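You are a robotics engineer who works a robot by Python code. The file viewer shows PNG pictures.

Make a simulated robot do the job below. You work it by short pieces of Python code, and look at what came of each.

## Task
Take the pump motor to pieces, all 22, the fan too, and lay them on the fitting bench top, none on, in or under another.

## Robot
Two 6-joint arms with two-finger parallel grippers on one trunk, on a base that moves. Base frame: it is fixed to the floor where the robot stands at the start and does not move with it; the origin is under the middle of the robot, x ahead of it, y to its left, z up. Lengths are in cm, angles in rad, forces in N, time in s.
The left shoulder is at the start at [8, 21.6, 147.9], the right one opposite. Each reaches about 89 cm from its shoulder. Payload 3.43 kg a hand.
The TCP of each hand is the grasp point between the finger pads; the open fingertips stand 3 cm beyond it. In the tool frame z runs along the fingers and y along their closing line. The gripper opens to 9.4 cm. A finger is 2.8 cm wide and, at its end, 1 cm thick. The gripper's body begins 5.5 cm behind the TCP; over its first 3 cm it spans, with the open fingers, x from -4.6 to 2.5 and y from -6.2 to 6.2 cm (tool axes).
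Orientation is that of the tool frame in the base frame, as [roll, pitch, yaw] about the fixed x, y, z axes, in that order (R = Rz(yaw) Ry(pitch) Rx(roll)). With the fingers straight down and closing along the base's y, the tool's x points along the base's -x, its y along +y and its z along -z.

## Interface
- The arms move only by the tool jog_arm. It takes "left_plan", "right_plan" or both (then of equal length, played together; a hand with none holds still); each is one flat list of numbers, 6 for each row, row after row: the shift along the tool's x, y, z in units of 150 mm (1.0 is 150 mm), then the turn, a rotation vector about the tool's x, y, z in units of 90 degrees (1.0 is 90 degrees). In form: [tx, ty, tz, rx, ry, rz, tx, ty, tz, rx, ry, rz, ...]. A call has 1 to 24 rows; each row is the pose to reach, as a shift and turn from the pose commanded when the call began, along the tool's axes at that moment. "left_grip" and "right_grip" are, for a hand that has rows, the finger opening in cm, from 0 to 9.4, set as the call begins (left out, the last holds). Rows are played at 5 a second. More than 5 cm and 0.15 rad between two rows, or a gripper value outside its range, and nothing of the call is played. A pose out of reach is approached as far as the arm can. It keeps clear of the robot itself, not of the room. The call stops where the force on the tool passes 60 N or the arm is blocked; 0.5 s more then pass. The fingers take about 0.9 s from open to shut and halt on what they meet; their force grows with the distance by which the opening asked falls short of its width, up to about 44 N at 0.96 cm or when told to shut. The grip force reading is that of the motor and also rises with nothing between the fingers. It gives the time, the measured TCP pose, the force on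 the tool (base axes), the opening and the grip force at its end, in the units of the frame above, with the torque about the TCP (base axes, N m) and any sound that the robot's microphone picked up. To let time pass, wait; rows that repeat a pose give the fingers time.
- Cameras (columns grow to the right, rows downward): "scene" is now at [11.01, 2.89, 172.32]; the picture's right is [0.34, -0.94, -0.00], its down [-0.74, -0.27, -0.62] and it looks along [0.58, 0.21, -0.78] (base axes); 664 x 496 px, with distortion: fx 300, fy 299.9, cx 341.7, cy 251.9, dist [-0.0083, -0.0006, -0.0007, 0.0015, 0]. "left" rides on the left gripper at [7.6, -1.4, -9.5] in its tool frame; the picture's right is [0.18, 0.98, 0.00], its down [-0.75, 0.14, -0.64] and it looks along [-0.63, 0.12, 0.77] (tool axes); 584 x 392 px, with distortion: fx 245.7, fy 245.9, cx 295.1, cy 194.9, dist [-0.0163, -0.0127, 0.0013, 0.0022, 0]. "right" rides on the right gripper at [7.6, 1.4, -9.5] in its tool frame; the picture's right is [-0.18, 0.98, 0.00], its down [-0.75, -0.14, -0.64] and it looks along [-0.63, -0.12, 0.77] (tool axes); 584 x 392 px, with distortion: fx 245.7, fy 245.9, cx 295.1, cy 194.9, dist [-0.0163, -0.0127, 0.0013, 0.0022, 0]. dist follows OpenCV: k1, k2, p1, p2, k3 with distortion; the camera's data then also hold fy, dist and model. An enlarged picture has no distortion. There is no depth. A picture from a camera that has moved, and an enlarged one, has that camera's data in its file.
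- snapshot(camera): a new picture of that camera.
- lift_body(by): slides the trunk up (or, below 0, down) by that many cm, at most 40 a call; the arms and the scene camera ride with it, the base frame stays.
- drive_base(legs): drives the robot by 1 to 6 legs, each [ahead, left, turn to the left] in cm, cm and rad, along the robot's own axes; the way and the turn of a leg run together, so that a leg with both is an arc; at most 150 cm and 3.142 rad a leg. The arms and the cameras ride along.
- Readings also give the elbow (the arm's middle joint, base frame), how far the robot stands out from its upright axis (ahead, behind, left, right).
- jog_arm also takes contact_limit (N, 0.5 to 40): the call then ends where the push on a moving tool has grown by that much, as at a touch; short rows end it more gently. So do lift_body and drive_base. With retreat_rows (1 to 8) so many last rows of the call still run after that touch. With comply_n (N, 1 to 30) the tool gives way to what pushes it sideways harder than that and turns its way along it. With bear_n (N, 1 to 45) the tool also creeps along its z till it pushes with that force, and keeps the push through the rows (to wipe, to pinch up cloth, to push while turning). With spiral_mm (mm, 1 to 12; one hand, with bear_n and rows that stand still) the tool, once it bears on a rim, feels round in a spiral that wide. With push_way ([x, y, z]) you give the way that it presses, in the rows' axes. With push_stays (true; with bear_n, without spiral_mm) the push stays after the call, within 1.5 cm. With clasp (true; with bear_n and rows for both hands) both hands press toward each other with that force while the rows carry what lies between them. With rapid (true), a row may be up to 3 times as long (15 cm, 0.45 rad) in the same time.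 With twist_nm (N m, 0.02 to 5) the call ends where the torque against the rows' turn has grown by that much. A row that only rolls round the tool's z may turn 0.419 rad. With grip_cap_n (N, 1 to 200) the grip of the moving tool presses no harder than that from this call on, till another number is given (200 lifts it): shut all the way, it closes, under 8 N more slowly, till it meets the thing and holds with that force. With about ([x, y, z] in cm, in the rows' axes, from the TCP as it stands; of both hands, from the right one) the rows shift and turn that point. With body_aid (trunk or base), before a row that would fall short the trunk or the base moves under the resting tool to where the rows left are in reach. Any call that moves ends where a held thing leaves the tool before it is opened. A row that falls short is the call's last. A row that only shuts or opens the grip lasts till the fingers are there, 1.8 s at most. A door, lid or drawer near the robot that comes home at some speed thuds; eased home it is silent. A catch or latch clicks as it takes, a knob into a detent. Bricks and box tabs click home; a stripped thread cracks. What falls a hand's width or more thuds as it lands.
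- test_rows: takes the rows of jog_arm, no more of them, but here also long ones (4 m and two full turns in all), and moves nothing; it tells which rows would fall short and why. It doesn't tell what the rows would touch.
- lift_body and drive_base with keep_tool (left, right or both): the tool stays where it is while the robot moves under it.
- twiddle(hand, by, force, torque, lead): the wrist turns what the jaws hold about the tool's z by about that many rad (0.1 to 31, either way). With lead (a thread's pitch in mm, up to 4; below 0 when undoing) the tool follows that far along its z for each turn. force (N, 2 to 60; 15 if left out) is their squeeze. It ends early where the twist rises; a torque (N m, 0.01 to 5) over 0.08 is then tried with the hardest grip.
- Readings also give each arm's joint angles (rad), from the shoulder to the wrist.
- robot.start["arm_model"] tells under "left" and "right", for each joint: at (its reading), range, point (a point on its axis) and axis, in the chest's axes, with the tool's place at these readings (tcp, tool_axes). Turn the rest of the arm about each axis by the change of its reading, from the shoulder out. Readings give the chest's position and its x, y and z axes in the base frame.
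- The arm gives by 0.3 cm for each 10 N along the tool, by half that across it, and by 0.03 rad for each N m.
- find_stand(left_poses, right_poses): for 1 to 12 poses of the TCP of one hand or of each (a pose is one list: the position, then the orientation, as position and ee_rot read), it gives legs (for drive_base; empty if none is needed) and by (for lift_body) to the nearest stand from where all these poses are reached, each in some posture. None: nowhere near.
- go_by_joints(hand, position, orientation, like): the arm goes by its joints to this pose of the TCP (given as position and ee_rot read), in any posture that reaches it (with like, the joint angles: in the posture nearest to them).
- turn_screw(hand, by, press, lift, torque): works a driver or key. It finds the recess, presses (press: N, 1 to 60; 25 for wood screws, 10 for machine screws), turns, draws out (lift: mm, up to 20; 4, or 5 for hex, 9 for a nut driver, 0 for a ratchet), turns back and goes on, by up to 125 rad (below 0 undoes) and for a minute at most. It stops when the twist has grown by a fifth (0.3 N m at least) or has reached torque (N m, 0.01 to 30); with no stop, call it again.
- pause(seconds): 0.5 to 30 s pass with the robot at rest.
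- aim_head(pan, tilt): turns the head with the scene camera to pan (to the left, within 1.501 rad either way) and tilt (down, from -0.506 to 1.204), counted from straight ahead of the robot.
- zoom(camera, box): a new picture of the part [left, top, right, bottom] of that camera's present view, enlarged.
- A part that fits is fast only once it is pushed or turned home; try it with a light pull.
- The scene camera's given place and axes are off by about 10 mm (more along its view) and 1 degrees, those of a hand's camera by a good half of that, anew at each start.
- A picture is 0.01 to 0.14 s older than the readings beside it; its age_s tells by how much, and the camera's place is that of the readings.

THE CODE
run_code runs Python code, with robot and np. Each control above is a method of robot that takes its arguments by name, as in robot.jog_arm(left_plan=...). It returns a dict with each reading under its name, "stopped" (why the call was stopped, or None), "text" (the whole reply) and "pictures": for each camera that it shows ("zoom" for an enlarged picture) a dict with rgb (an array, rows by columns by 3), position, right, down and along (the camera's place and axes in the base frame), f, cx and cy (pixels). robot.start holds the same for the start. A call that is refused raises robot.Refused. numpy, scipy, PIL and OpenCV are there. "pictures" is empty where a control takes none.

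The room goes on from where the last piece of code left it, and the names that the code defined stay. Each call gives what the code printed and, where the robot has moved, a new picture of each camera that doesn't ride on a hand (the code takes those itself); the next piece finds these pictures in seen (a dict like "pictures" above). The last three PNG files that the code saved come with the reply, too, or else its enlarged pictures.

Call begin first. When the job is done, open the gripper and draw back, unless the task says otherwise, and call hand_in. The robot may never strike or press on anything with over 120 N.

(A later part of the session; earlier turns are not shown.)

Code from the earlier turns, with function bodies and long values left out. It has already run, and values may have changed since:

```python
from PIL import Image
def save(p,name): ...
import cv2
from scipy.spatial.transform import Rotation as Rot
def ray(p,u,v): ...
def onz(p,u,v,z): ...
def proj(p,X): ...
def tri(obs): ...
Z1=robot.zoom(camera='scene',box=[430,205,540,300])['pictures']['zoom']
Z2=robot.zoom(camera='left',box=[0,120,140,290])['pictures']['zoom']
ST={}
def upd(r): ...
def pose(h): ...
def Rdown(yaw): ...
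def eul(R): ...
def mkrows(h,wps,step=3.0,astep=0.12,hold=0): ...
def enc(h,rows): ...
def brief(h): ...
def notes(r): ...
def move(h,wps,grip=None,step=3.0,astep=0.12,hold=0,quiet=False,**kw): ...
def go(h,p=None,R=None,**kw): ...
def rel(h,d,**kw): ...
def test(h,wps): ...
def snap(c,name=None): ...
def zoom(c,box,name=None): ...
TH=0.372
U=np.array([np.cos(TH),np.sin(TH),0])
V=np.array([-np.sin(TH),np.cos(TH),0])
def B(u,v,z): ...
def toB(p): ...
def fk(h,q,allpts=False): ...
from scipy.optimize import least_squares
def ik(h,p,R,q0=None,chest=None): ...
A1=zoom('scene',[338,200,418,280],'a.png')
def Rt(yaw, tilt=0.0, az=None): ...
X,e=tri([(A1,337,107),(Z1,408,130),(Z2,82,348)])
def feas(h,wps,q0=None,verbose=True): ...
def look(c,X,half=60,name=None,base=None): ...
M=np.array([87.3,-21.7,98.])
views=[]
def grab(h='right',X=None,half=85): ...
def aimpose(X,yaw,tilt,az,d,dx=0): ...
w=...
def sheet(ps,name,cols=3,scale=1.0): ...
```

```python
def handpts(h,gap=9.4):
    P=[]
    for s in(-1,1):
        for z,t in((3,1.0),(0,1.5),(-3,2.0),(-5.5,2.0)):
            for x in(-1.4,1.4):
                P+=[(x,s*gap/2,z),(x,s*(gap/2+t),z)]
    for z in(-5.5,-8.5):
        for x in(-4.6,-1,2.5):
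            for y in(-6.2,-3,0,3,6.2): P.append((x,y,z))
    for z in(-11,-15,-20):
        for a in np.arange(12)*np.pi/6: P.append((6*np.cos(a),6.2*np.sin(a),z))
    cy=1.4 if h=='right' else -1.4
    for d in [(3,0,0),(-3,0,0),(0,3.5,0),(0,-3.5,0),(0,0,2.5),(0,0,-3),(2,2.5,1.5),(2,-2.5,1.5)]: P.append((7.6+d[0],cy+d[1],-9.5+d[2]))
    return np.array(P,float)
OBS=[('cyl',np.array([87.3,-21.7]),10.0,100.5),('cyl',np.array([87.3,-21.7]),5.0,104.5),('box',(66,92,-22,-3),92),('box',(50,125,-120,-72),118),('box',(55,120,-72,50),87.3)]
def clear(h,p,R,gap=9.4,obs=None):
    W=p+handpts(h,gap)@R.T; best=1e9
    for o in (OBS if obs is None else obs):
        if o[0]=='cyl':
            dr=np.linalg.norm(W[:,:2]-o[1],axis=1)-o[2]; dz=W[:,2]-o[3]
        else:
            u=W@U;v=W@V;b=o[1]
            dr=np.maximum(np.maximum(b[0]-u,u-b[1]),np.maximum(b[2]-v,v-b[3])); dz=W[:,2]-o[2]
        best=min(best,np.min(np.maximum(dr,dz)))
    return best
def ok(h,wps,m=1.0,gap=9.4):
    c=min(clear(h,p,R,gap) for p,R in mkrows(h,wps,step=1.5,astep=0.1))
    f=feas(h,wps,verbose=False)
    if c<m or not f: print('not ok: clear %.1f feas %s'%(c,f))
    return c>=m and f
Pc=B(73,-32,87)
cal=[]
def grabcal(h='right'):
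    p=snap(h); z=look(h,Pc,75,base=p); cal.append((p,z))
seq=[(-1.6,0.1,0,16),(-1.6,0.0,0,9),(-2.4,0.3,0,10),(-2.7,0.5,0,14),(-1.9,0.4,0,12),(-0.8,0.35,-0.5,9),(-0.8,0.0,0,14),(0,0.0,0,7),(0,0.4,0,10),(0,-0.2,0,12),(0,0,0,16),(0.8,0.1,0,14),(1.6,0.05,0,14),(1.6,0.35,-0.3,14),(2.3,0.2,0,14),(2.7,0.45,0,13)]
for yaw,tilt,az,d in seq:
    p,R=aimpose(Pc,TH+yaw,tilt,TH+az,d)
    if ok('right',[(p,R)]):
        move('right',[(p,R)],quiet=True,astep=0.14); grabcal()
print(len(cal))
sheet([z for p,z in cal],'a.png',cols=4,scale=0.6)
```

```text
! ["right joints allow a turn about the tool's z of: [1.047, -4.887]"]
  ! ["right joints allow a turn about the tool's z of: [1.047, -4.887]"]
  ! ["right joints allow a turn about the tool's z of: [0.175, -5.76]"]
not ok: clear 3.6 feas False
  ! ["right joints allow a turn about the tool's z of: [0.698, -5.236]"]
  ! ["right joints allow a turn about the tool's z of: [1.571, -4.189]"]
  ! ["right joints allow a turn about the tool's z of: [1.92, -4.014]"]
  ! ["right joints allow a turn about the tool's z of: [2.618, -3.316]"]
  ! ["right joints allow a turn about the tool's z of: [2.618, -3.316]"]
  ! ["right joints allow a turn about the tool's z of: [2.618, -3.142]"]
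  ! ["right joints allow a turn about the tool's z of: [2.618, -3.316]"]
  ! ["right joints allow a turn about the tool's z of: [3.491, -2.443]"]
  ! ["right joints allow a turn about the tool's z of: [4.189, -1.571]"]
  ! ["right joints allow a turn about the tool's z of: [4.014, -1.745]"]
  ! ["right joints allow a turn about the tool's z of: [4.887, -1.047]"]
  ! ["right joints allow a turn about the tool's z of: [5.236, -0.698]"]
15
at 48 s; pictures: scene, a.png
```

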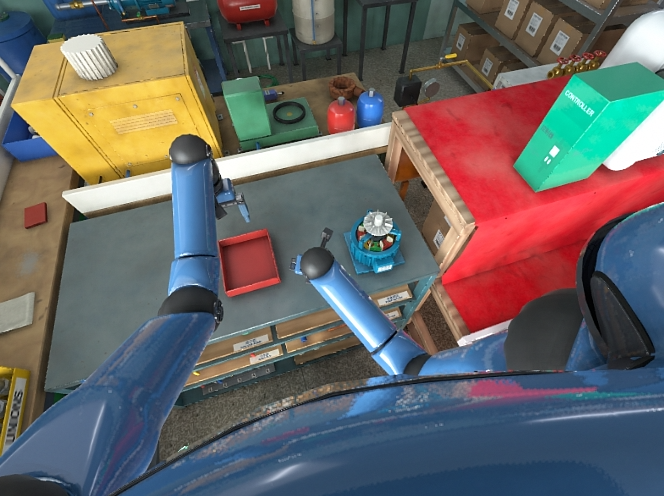

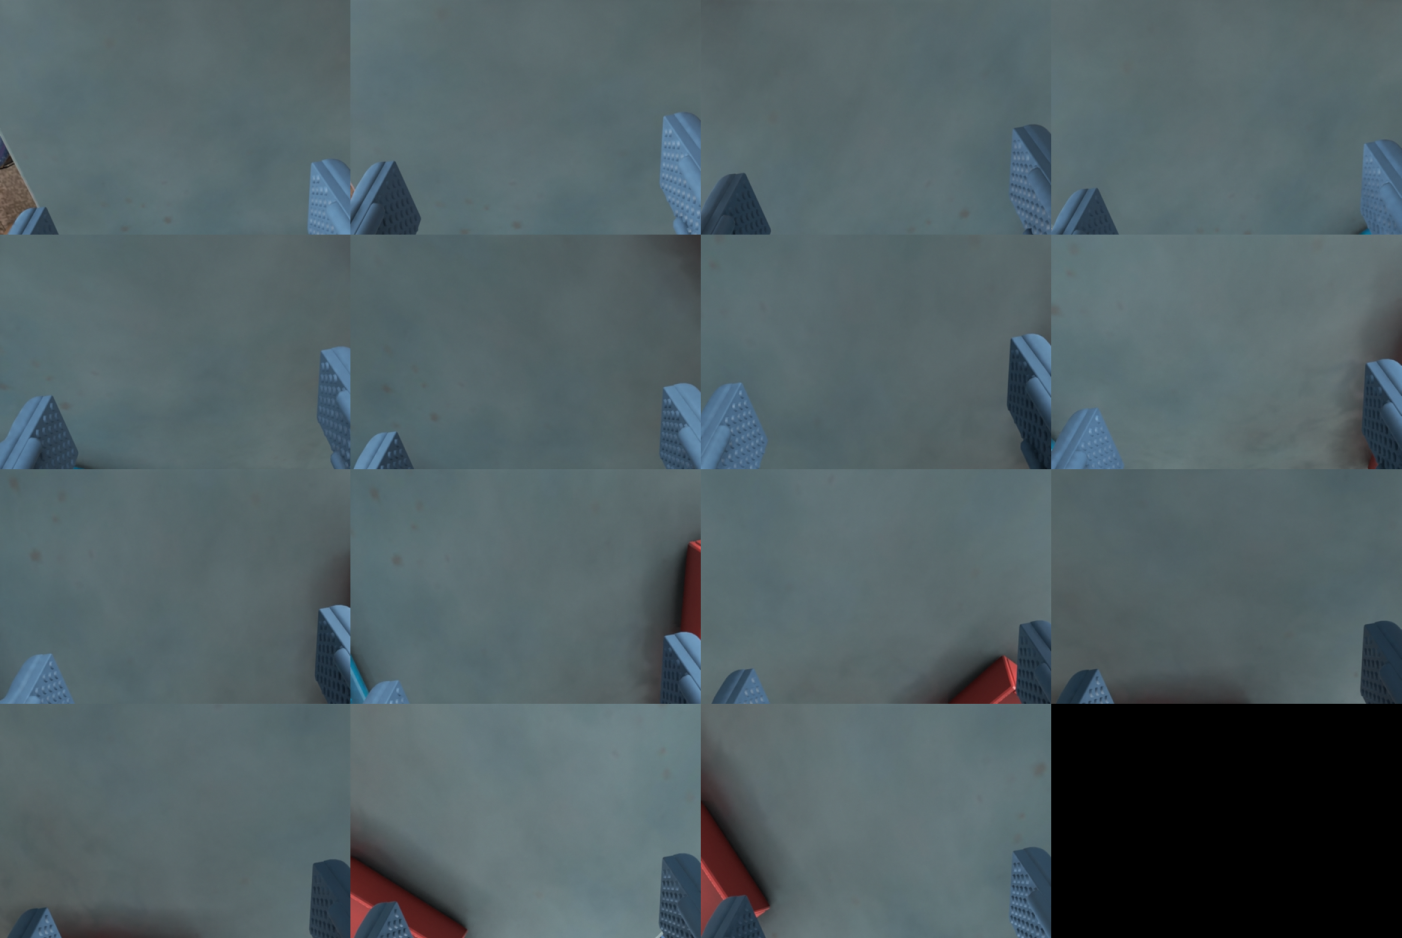

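```python
def notes(r):
    keys=('t:','left_','right_','trunk travel','robot x','stands out','chest','head pan','right joints allow','left joints allow')
    return [l for l in r['text'].split('\n') if l.strip() and not l.startswith(keys)]
def rect(p,C,half=12,res=0.05,ex=None,ey=None,interp=cv2.INTER_LINEAR):
    # top view: picture up = +U, right = -V
    ex=-V if ex is None else ex; ey=-U if ey is None else ey
    n=int(round(2*half/res)); g=(np.arange(n)-n/2)*res
    X=np.array(C)[None,None]+g[None,:,None]*ex+g[:,None,None]*ey
    uv=proj(p,X.reshape(-1,3)).reshape(n,n,2).astype(np.float32)
    return cv2.remap(np.asarray(p['rgb']),uv[...,0],uv[...,1],interp)
def enh(im):
    f=im.astype(np.float32); g=f[...,0]-0.5*(f[...,1]+f[...,2])*0.6
    m=((im.sum(2)>0)&(abs(f[...,2]-f[...,1])<14)&(f[...,0]<f[...,1]+8)).astype(np.float32)
    m=cv2.erode(m,np.ones((7,7)))
    a=cv2.GaussianBlur(g*m,(0,0),1.5)/(cv2.GaussianBlur(m,(0,0),1.5)+1e-6)
    b=cv2.GaussianBlur(g*m,(0,0),8)/(cv2.GaussianBlur(m,(0,0),8)+1e-6)
    return (a-b)*m,m
ims=[]
for p,z in cal:
    e,m=enh(rect(z,Pc)); ims.append(np.repeat(np.clip(128+e*50,0,255).astype(np.uint8)[...,None],3,2))
sheet(ims,'a.png',cols=4,scale=0.9)
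```

```text
at 48 s; pictures: a.png
```

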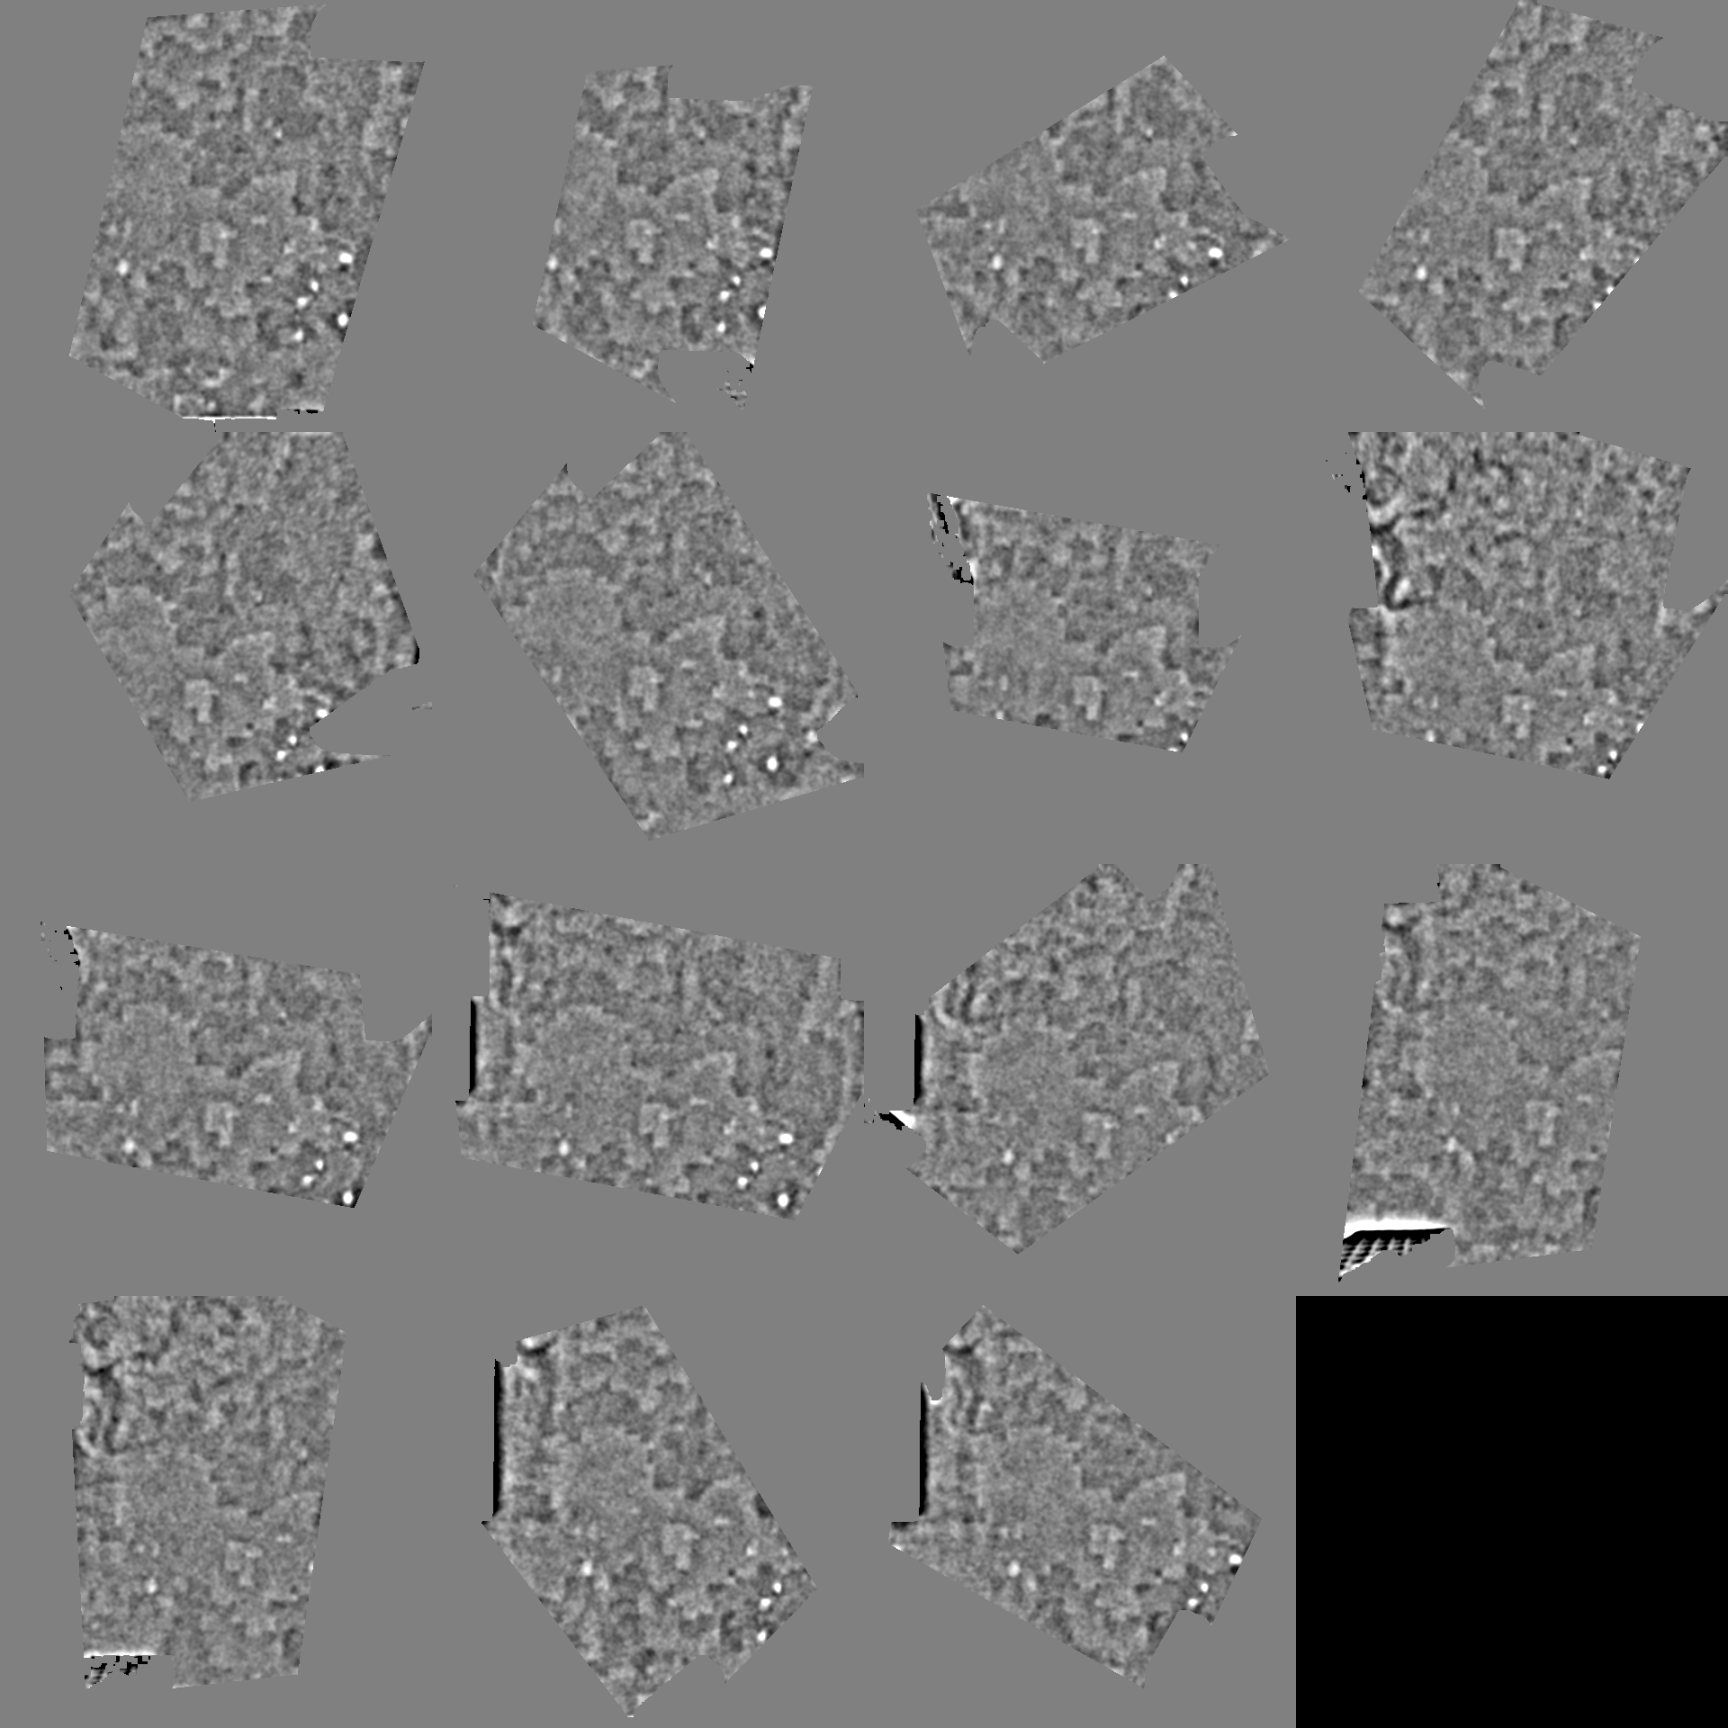

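```python
def corr(p,d):
    Rc=np.stack([p['right'],p['down'],p['along']],1).astype(float)
    uu,_,vt=np.linalg.svd(Rc); Rc=uu@vt
    q=dict(p); q['position']=np.array(p['position'])+Rc@d[:3]
    R2=Rc@Rot.from_rotvec(d[3:6]).as_matrix()
    q['right'],q['down'],q['along']=R2.T
    return q
def backz(p,uv,z):
    d=np.stack([(uv[:,0]-p['cx'])/p['f'],(uv[:,1]-p['cy'])/p['f'],np.ones(len(uv))],1)@np.stack([p['right'],p['down'],p['along']])
    return p['position']+d*((z-p['position'][2])/d[:,2])[:,None]
def calibrate(cal,Pc,d0=np.zeros(6),z0=87.,iters=3):
    d=d0.copy(); z=z0
    for it in range(iters):
        C=np.array([Pc[0],Pc[1],z]); ps=[corr(zz,d) for _,zz in cal]
        E=[enh(rect(p,C)) for p in ps]; n=480; hs=36; sr=30 if it==0 else 8
        ms=[]
        for i in range(len(cal)):
            for j in range(i+1,len(cal)):
                a=[];b=[]
                for y in range(hs+sr,n-hs-sr,36):
                    for x in range(hs+sr,n-hs-sr,36):
                        if E[i][1][y-hs:y+hs,x-hs:x+hs].mean()<0.99 or E[j][1][y-hs:y+hs,x-hs:x+hs].mean()<0.99: continue
                        T=np.clip(E[i][0][y-hs:y+hs,x-hs:x+hs],-3,3); I=np.clip(E[j][0][y-hs-sr:y+hs+sr,x-hs-sr:x+hs+sr],-3,3)
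                        c=cv2.matchTemplate(I,T,cv2.TM_CCOEFF_NORMED); _,mx,_,(px,py)=cv2.minMaxLoc(c)
                        if mx<0.6 or px in(0,2*sr) or py in(0,2*sr): continue
                        sx=0.5*(c[py,px-1]-c[py,px+1])/(c[py,px-1]-2*mx+c[py,px+1]); sy=0.5*(c[py-1,px]-c[py+1,px])/(c[py-1,px]-2*mx+c[py+1,px])
                        f=lambda x,y: C-V*(x-0.5-n/2)*0.05-U*(y-0.5-n/2)*0.05
                        a.append(f(x,y)); b.append(f(x+px+sx-sr,y+py+sy-sr))
                if a: ms.append((i,j,proj(ps[i],np.array(a)),proj(ps[j],np.array(b))))
        def res(x):
            ps=[corr(zz,x[:6]) for _,zz in cal]
            return np.concatenate([(backz(ps[i],a,x[6])-backz(ps[j],b,x[6]))[:,:2].ravel() for i,j,a,b in ms])
        s=least_squares(res,np.r_[d,z],loss='soft_l1',f_scale=0.05); d=s.x[:6]; z=s.x[6]
        cov=np.linalg.inv(s.jac.T@s.jac)*np.mean(s.fun**2)
        print(it,len(s.fun),'rms',np.sqrt(np.mean(s.fun**2)),'med',np.median(abs(s.fun)),s.x,np.sqrt(np.diag(cov)))
    return d,z
DR,ZB=calibrate(cal,Pc)
print(np.degrees(DR[3:]))
```

```text
0 3110 rms 0.12388288125123874 med 0.0778486245367489 [-0.207  0.568  0.197  0.008  0.011 -0.03  85.103] [0.055 0.043 0.133 0.002 0.004 0.005 0.023]
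1 4612 rms 0.11605384281357344 med 0.06771087668106202 [-0.028  0.644 -0.156  0.005 -0.003 -0.012 85.094] [0.04  0.033 0.097 0.002 0.003 0.003 0.016]
2 4424 rms 0.11338505768920365 med 0.06650893713139672 [-0.024  0.644 -0.197  0.005 -0.004 -0.012 85.096] [0.04  0.032 0.098 0.002 0.003 0.003 0.016]
[ 0.269 -0.204 -0.712]
at 48 s; pictures: none, as the robot has not moved
```

```python
DC={'right':DR,'left':np.zeros(6),'scene':np.zeros(6)}
def C_(p,c='right'): return corr(p,DC[c])
def draw(p,polys,name=None,col=(255,0,255),scale=1,img=None):
    im=np.ascontiguousarray(p['rgb'] if img is None else img).copy()
    if scale!=1 and img is None: im=cv2.resize(im,None,fx=scale,fy=scale,interpolation=cv2.INTER_CUBIC)
    for P in polys:
        uv=(proj(p,np.array(P,float))+0.5)*scale-0.5
        if len(uv)==1: cv2.drawMarker(im,tuple(int(round(x)) for x in uv[0]),col,cv2.MARKER_CROSS,8,1)
        else: cv2.polylines(im,[np.round(uv*16).astype(np.int32)],False,col,1,cv2.LINE_AA,4)
    if name: Image.fromarray(im).save(name)
    return im
p,R=aimpose(Pc,TH+1.2,0.1,TH,14); move('right',[(p,R)],quiet=True)
go('right',B(73,-32,94),Rdown(TH),astep=0.14)
def fingerpolys(h):
    p,R=pose(h); g=ST[h+'_finger_gap']/2
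    return [p+np.array([(-1.4,s*g,-2),(-1.4,s*g,3),(1.4,s*g,3),(1.4,s*g,-2)])@R.T for s in(-1,1)]
z=zoom('right',[130,80,480,290]); im1=draw(C_(z),fingerpolys('right'),scale=1.5)
rel('right',[0,0,0],grip=1.0)
z=zoom('right',[230,100,380,260]); im2=draw(C_(z),fingerpolys('right'),scale=1.5)
sheet([im1,im2],'a.png',cols=2)
r=go('right',B(73,-32,86.5),Rdown(TH),contact_limit=3,step=0.5)
print(r['text'])
rel('right',[0,0,5])
```

```text
right p=[79.74 -3.23 94.08] yaw=0.367 z=[ 0.003 -0.004 -1.   ] F=[0.0, 0.4, 0.0] T=[0.03, 0.02, -0.02] gap=9.39 gf=0.1 stop=None
right p=[79.78 -3.21 94.09] yaw=0.368 z=[ 0.002 -0.003 -1.   ] F=[-0.3, -0.3, -0.3] T=[0.02, -0.02, -0.02] gap=0.99 gf=0.0 stop=None
  ! ["stopped in row 15 (right hand): the force on the tool changed by as much as was asked; the commanded pose now lies on the row's line, as far along as the tool got"]
right p=[79.49 -3.17 88.05] yaw=0.374 z=[-0.003 -0.002 -1.   ] F=[-0.6, 0.0, 0.9] T=[0.05, -0.01, -0.02] gap=0.98 gf=0.0 stop=stopped in row 15 (right hand): the force on the tool changed by as much as was asked; the commanded pose now lies on the row's line, as far along as the tool got
t: 58.5
left_position: [81.12, 17.41, 112.44]
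left_ee_rot: [3.14, -0.001, -2.779]
left_contact_force: [-0.1, 0.2, -0.1]
left_ft_torque: [-0.02, -0.02, 0.03]
left_finger_gap: 9.41
left_grip_force: 0.1
left_joint angles: [-0.166, 0.684, 0.0, 1.26, 0.0, -1.944, 0.166]
left_elbow: [50.73, 11.19, 125.35]
right_position: [79.49, -3.17, 88.05]
right_ee_rot: [-3.141, -0.003, -2.768]
right_contact_force: [-0.6, 0.0, 0.9]
right_ft_torque: [0.05, -0.01, -0.02]
right_finger_gap: 0.98
right_grip_force: 0.0
right_joint angles: [-0.309, 0.466, 0.0, 0.853, 0.0, -1.319, 0.298]
right_elbow: [56.31, -22.03, 120.04]
right joints allow a turn about the tool's z of: [2.618, -3.316]
trunk travel left (down, up): [-83.9, 0.1]
robot x, y, heading: [25.83, -16.6, 0.366]
stands out: [68.6, 36.6, 36.2, 34.9]
chest position: [25.74, -16.86, 150.7]
chest axes: [[0.9345, 0.356, -0.0007], [-0.356, 0.9345, -0.0001], [0.0006, 0.0004, 1.0]]
head pan, tilt: [-0.298, 1.051]
stopped in row 15 (right hand): the force on the tool changed by as much as was asked; the commanded pose now lies on the row's line, as far along as the tool got
right p=[79.62 -3.33 93.08] yaw=0.374 z=[-0.     0.001 -1.   ] F=[0.4, 0.6, -0.6] T=[0.02, 0.0, 0.03] gap=0.99 gf=0.2 stop=None
at 59 s; pictures: scene, a.png
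```

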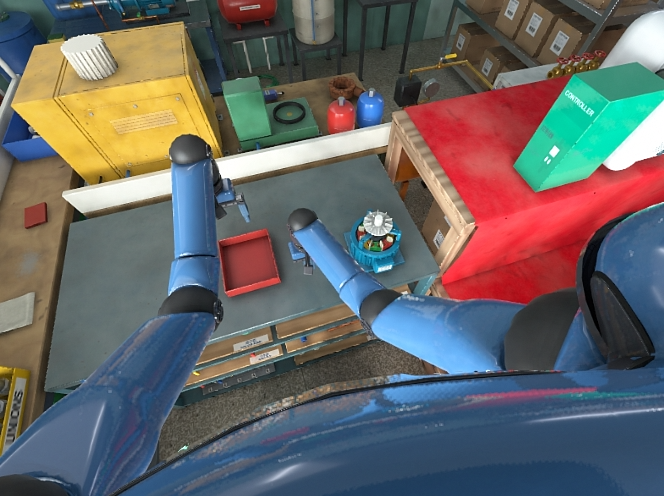

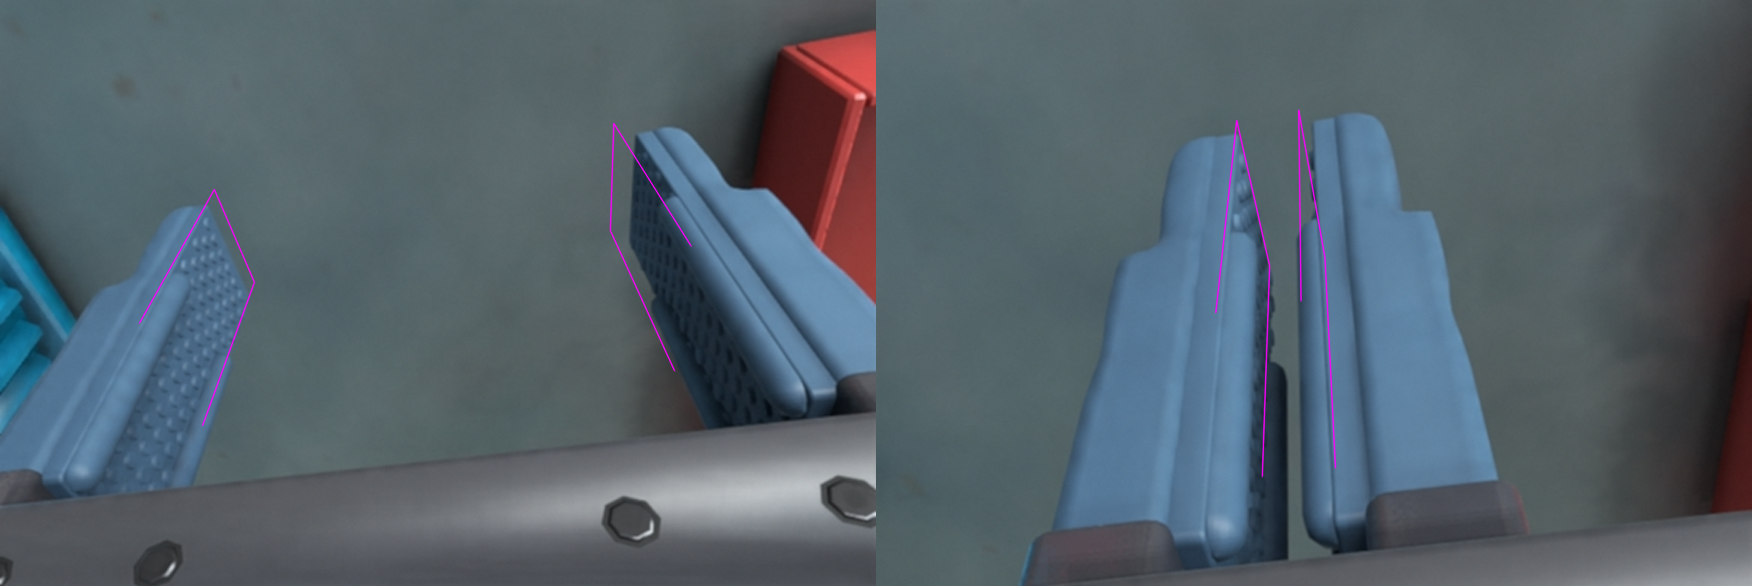

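```python
ZB=85.05
OBS=[('cyl',np.array([87.3,-21.7]),10.0,100.5),('cyl',np.array([87.3,-21.7]),5.0,104.5),('box',(66,92,-22,-3),90),('box',(50,125,-120,-72),118),('box',(55,120,-72,50),85.1)]
L=[]
for i in range(16):
    s=1 if i%2==0 else -1
    r=upd(robot.jog_arm(right_plan=[0,0,-s*1/15,0,0,0]))
    L.append(np.r_[r['right_position'],r['left_position'],r['chest position'],Rot.from_matrix(pose('right')[1]@Rdown(TH).T).as_rotvec()*100,np.array(r['right_joint angles'])[[0,1,3,5]]*100]); L[-1][2]-=(s==1)
L=np.array(L); print(L); print(L.std(0)); print(np.corrcoef(L[:,:9].T))
```

```text
[[  79.55    -3.34    93.03    80.94    17.31   112.52    25.65   -16.91   150.7      0.055    0.022    0.159  -30.9     40.7    114.1   -154.8  ]
 [  79.47    -3.44    92.91    80.97    17.32   112.5     25.69   -16.9    150.7     -0.018    0.208    0.159  -31.1     41.4    110.    -151.1  ]
 [  79.53    -3.41    93.      80.95    17.31   112.51    25.66   -16.91   150.7      0.055    0.022    0.159  -30.7     40.7    114.3   -154.8  ]
 [  79.62    -3.29    93.02    80.97    17.33   112.5     25.69   -16.89   150.7     -0.221    0.128    0.159  -30.9     41.5    109.6   -151.3  ]
 [  79.56    -3.35    93.13    80.95    17.32   112.51    25.67   -16.9    150.7      0.055    0.022    0.159  -30.7     40.8    114.1   -154.8  ]
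 [  79.6     -3.31    93.03    80.98    17.33   112.5     25.69   -16.89   150.7     -0.221    0.128    0.159  -30.5     41.5    109.8   -151.3  ]
 [  79.55    -3.4     92.91    80.95    17.31   112.51    25.66   -16.91   150.7      0.055    0.022    0.159  -30.5     40.5    114.7   -155.   ]
 [  79.56    -3.43    92.92    80.97    17.33   112.5     25.69   -16.89   150.7     -0.221    0.128    0.159  -30.7     41.5    110.    -151.3  ]
 [  79.49    -3.3     92.99    80.96    17.32   112.5     25.67   -16.9    150.7      0.055    0.022    0.159  -30.7     40.7    114.3   -154.8  ]
 [  79.56    -3.45    93.03    80.98    17.33   112.5     25.7    -16.89   150.7     -0.018    0.208    0.159  -30.5     41.2    110.3   -151.5  ]
 [  79.41    -3.34    93.09    80.95    17.32   112.51    25.67   -16.91   150.7      0.055    0.022    0.159  -30.7     40.7    114.5   -155.   ]
 [  79.57    -3.41    92.98    80.97    17.32   112.5     25.69   -16.9    150.7     -0.221    0.128    0.159  -30.7     41.5    109.6   -151.1  ]
 [  79.43    -3.43    93.12    80.96    17.32   112.5     25.68   -16.9    150.7     -0.018    0.208    0.159  -30.9     40.7    114.1   -154.8  ]
 [  79.48    -3.37    93.07    80.98    17.32   112.5     25.7    -16.89   150.7     -0.018    0.208    0.159  -30.7     41.5    110.    -151.5  ]
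 [  79.5     -3.4     93.05    80.95    17.32   112.51    25.67   -16.9    150.7      0.055    0.022    0.159  -30.7     40.7    114.3   -154.8  ]
 [  79.57    -3.3     93.07    80.97    17.33   112.5     25.69   -16.88   150.7     -0.221    0.128    0.159  -30.7     41.4    110.3   -151.7  ]]
[0.057 0.053 0.066 0.013 0.007 0.006 0.015 0.009 0.    0.119 0.076 0.    0.156 0.385 2.187 1.756]
numpy/lib/_function_base_impl.py:3065: RuntimeWarning: invalid value encountered in divide
  c /= stddev[:, None]
numpy/lib/_function_base_impl.py:3066: RuntimeWarning: invalid value encountered in divide
  c /= stddev[None, :]
[[ 1.     0.278 -0.234  0.268  0.35  -0.084  0.168  0.415    nan]
 [ 0.278  1.     0.326 -0.054  0.196  0.061 -0.13   0.212    nan]
 [-0.234  0.326  1.    -0.126  0.117  0.135 -0.012  0.122    nan]
 [ 0.268 -0.054 -0.126  1.     0.754 -0.882  0.956  0.808    nan]
 [ 0.35   0.196  0.117  0.754  1.    -0.719  0.798  0.878    nan]
 [-0.084  0.061  0.135 -0.882 -0.719  1.    -0.872 -0.735    nan]
 [ 0.168 -0.13  -0.012  0.956  0.798 -0.872  1.     0.825    nan]
 [ 0.415  0.212  0.122  0.808  0.878 -0.735  0.825  1.       nan]
 [   nan    nan    nan    nan    nan    nan    nan    nan    nan]]
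at 70 s; pictures: scene
```

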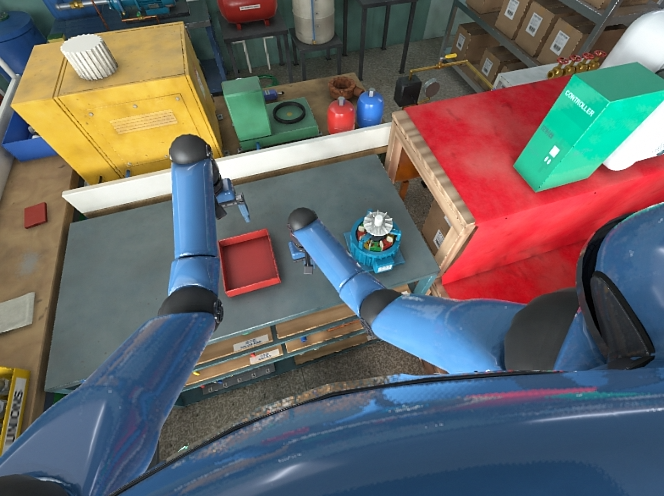

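```python
VZ=[C_(z) for p,z in views]
print(tri([(VZ[0],243,317),(VZ[1],250,306),(VZ[2],252,298)]))
def circ(c,r,z,n=90):
    a=np.linspace(0,2*np.pi,n); return np.stack([c[0]+r*np.cos(a),c[1]+r*np.sin(a),np.full(n,z)],1)
from scipy.ndimage import map_coordinates
def edgepts(p,P,sr=6,sign=0,thr=6,fn=None):
    uv=proj(p,P); t=np.gradient(uv,axis=0); t/=np.linalg.norm(t,axis=1)[:,None]; nrm=np.stack([t[:,1],-t[:,0]],1)
    f=cv2.GaussianBlur(np.asarray(p['rgb']).astype(np.float32),(0,0),0.8); H,W=f.shape[:2]
    s=np.arange(-sr,sr+.01,0.25); out=[]
    for q,nn in zip(uv,nrm):
        if not(sr<q[0]<W-sr and sr<q[1]<H-sr): continue
        xy=q+s[:,None]*nn
        pr=np.stack([map_coordinates(f[...,k],[xy[:,1],xy[:,0]],order=1) for k in range(3)],1)
        if fn is not None:
            g=np.gradient(fn(pr))*4*(sign or 1)
            if not sign: g=abs(g)
        else: g=np.linalg.norm(np.gradient(pr,axis=0),axis=1)*4
        k=np.argmax(g)
        if g[k]>thr and 0<k<len(s)-1: out.append(xy[k])
    return np.array(out).reshape(-1,2)
def fitcirc(ps,c,r,z,srs=(10,6,3),fixz=False,**kw):
    x=np.array([c[0],c[1],r,z],float)
    for sr in srs:
        E=[edgepts(p,circ(x[:2],x[2],x[3],180),sr,**kw) for p in ps]
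        def res(x): return np.concatenate([np.linalg.norm(backz(p,e,z if fixz else x[3])[:,:2]-x[:2],axis=1)-x[2] for p,e in zip(ps,E) if len(e)])
        s=least_squares(res,x,loss='cauchy',f_scale=0.05); x=s.x
    print('circle',x,'n',len(s.fun),'med',np.median(abs(s.fun))); return x
for i in range(3): print([onz(VZ[i],u,v,102.5) for u,v in [[(243,317)],[(250,306)],[(252,298)]][i]])
ims=[draw(p,[circ([86.6,-21.5],8.5,94),circ([86.6,-21.5],4,99.5)]) for p in VZ[:6]]
sheet(ims,'a.png')
```

```text
(array([ 90.323, -23.872, 103.414]), [0.14, 0.07, 0.13])
[array([ 91.297, -23.954, 102.5  ])]
[array([ 91.849, -23.529, 102.5  ])]
[array([ 92.578, -23.252, 102.5  ])]
at 70 s; pictures: a.png
```

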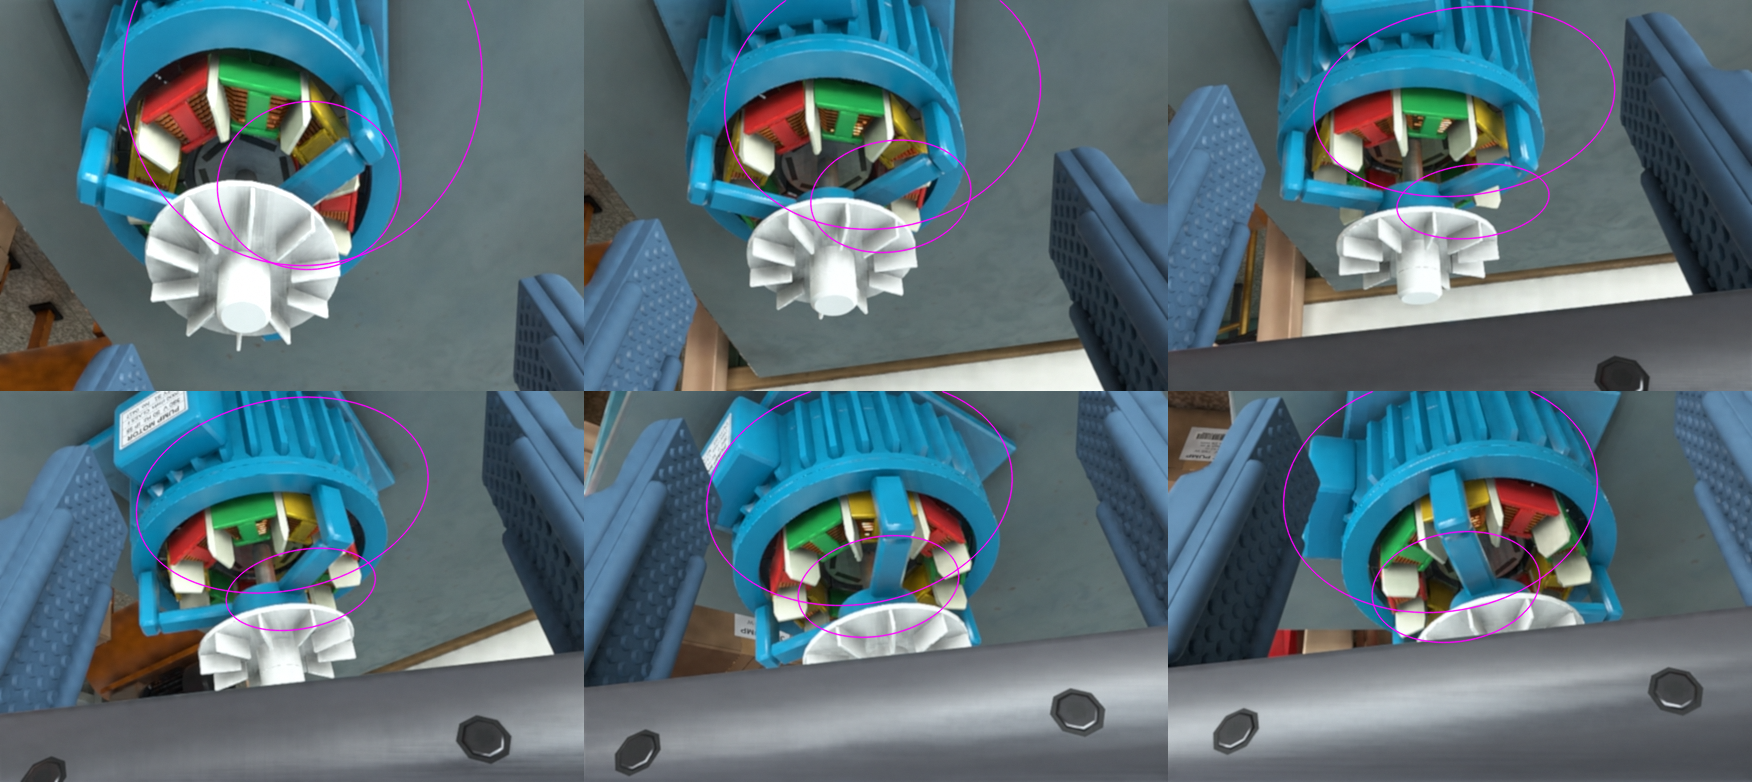

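```python
def fitman(obs,x0):
    def res(x): return np.concatenate([np.linalg.norm(backz(p,np.array(e,float),x[3])[:,:2]-x[:2],axis=1)-x[2] for p,e in obs])
    s=least_squares(res,x0); print(s.x,s.fun); return s.x
xi=fitman([(VZ[0],[(225,48),(150,78),(112,140),(300,55),(370,190)]),(VZ[4],[(266,86),(206,121),(178,189),(366,114),(391,164)])],[90.3,-23.9,7,94])
xf=fitman([(VZ[0],[(243,181),(146,255),(340,255)]),(VZ[2],[(250,207),(170,240),(331,235)]),(VZ[4],[(305,212),(220,265)])],[90.3,-23.9,4,99])
xi=fitcirc(VZ,xi[:2],xi[2],xi[3],srs=(6,4,3))
xf=fitcirc(VZ,xf[:2],xf[2],xf[3],srs=(6,4,3))
xo=fitcirc(VZ,xi[:2],xi[2]+1.3,xi[3],srs=(6,4,3))
ims=[draw(p,[circ(x[:2],x[2],x[3]) for x in (xi,xf,xo)]+[circ(xf[:2],1.1,103.4)]) for p in VZ[:6]]
sheet(ims,'a.png')
```

```text
[ 90.602 -23.958   6.847  93.61 ] [-0.1   -0.065  0.178  0.257 -0.061  0.365 -0.212 -0.167 -0.385  0.192]
[ 90.475 -23.81    4.601 100.241] [ 0.078  0.149 -0.111  0.145 -0.111  0.179 -0.173 -0.158]
circle [ 90.352 -23.844   6.618  94.169] n 809 med 0.09033645616769004
circle [ 90.382 -23.923   4.649 100.334] n 727 med 0.07761526899908411
circle [ 90.425 -23.868   8.152  94.266] n 873 med 0.0813906347216431
at 70 s; pictures: a.png
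```

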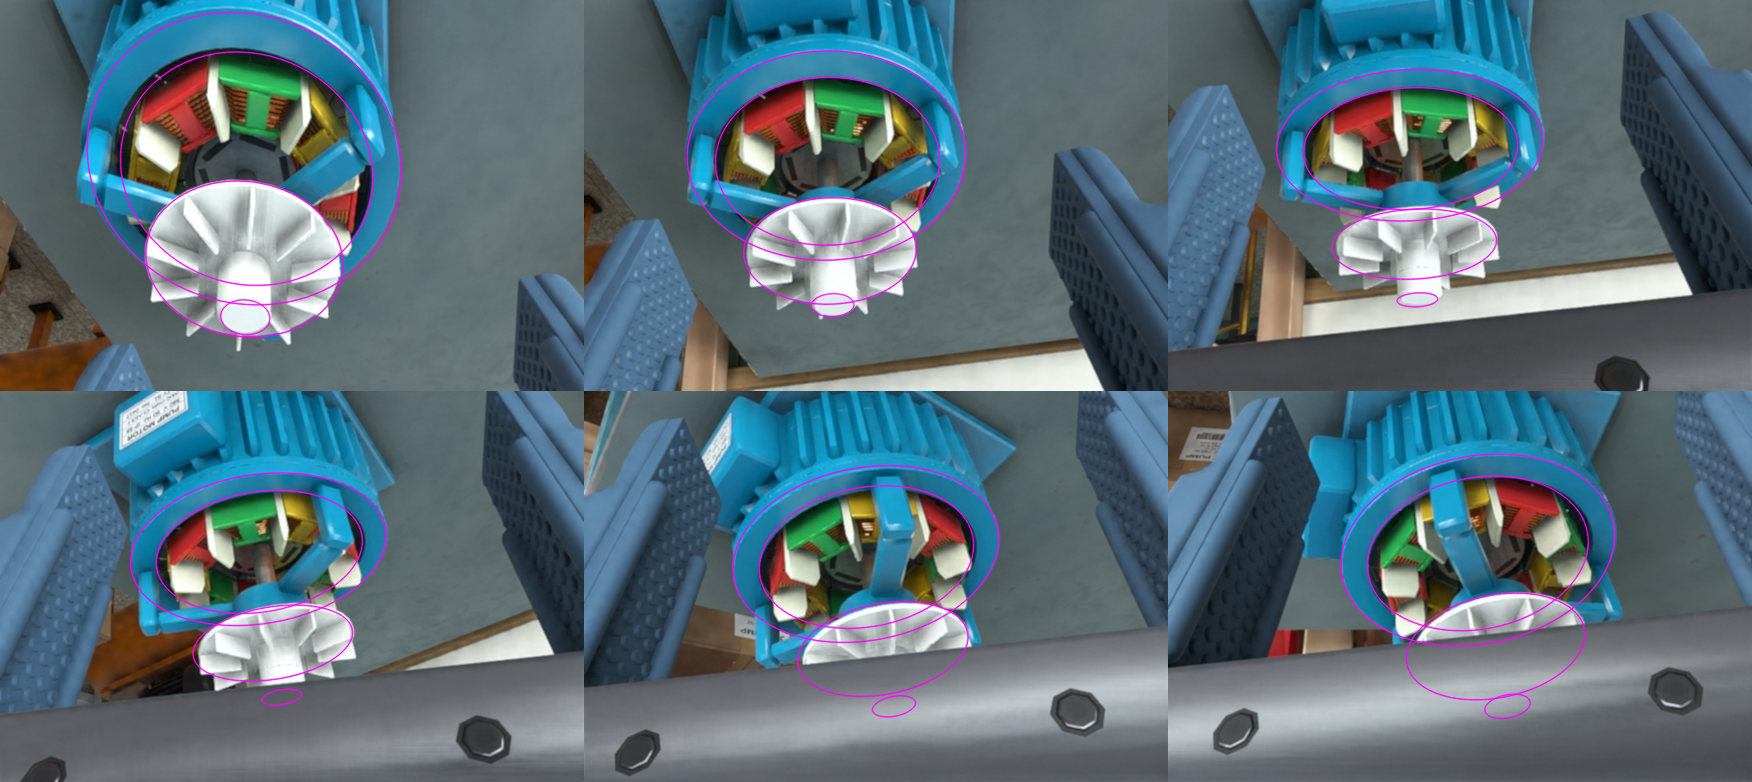

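```python
MC=np.array([90.38,-23.88,0.])
def oncyl(p,u,v,r,far=False,c=None):
    c=MC if c is None else c
    o,d=ray(p,u,v); oc=o[:2]-c[:2]; a=d[:2]@d[:2]; b=2*oc@d[:2]; cc=oc@oc-r*r
    D=b*b-4*a*cc
    t=(-b+(1 if far else -1)*np.sqrt(max(D,0)))/(2*a); return o+t*d
def pol(X):
    d=np.array(X)-MC; return np.array([np.hypot(d[0],d[1]),np.degrees(np.arctan2(d[1],d[0])),X[2]])
print('blade far tip',pol(oncyl(VZ[0],240,349,4.6,True)), 'hub top',pol(oncyl(VZ[2],252,304,1.1,True)))
OBS[0]=('cyl',MC[:2],9.5,100.0); OBS[1]=('cyl',MC[:2],5.0,103.5)
w=[(B(80,-2,109),Rt(TH,0.25)),(B(62,0,107),Rt(TH,0.3)),(B(50,0,104),Rt(TH,0.1))]
if feas('left',w): move('left',w)
w=[(pose('right')[0]*[1,1,0]+[0,0,108],Rdown(TH)),(MC+[-3.5,10,108],None),(MC+[0,0,108],None)]
if ok('right',w,gap=4.5): move('right',w,grip=4.5)
z=C_(look('right',MC+[0,0,102],60))
draw(z,[circ(MC,1.1,103.45),circ(MC,4.6,100.3)]+fingerpolys('right'),'a.png',scale=1.5);
```

```text
blade far tip [  4.6     0.501 101.307] hub top [  1.1    18.547 103.276]
feas worst 0.00 q [ 0.169 -0.333  0.     2.31   0.017 -1.878 -0.155]
left p=[ 46.61  17.94 104.06] yaw=0.375 z=[ 0.097  0.034 -0.995] F=[-0.2, -0.3, 0.2] T=[-0.01, -0.05, 0.01] gap=9.41 gf=0.1 stop=None
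right p=[ 90.21 -23.81 107.9 ] yaw=0.374 z=[-0.002 -0.    -1.   ] F=[-1.0, 0.2, -0.5] T=[0.04, 0.03, 0.04] gap=4.47 gf=0.1 stop=None
at 77 s; pictures: scene, a.png
```

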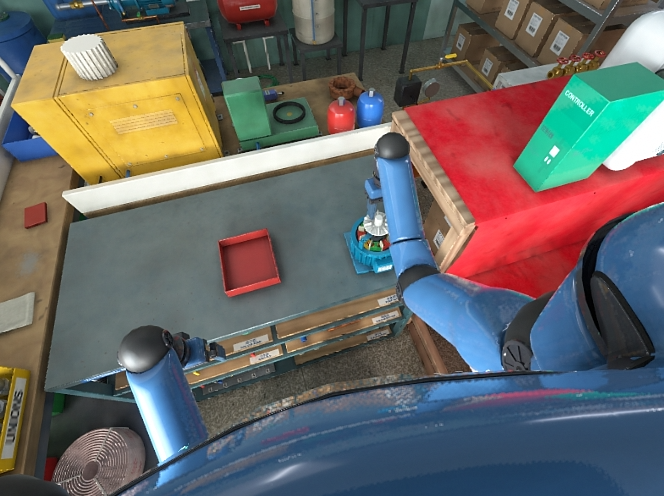

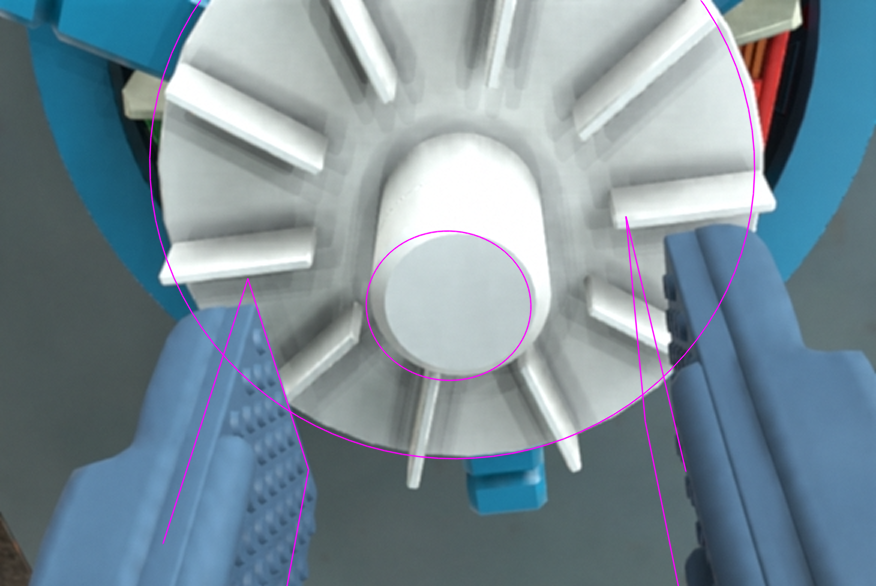

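```python
fanv=z
rel('right',[0,0,0],grip=0,hold=3)
zc=zoom('right',[245,115,365,265]); pc_=pose('right')
p,R=pc_
draw(C_(zc),[p+np.array([(1.4,0,-3),(1.4,0,3)])@R.T],'a.png',scale=2)
save(zc,'b.png'); print(zc['rgb'].shape)
```

```text
right p=[ 90.4  -23.77 107.83] yaw=0.374 z=[-0.002 -0.    -1.   ] F=[-0.7, -0.3, 0.2] T=[0.02, -0.01, 0.02] gap=0.01 gf=33.9 stop=None
(391, 584, 3)
at 79 s; pictures: scene, a.png, b.png
```

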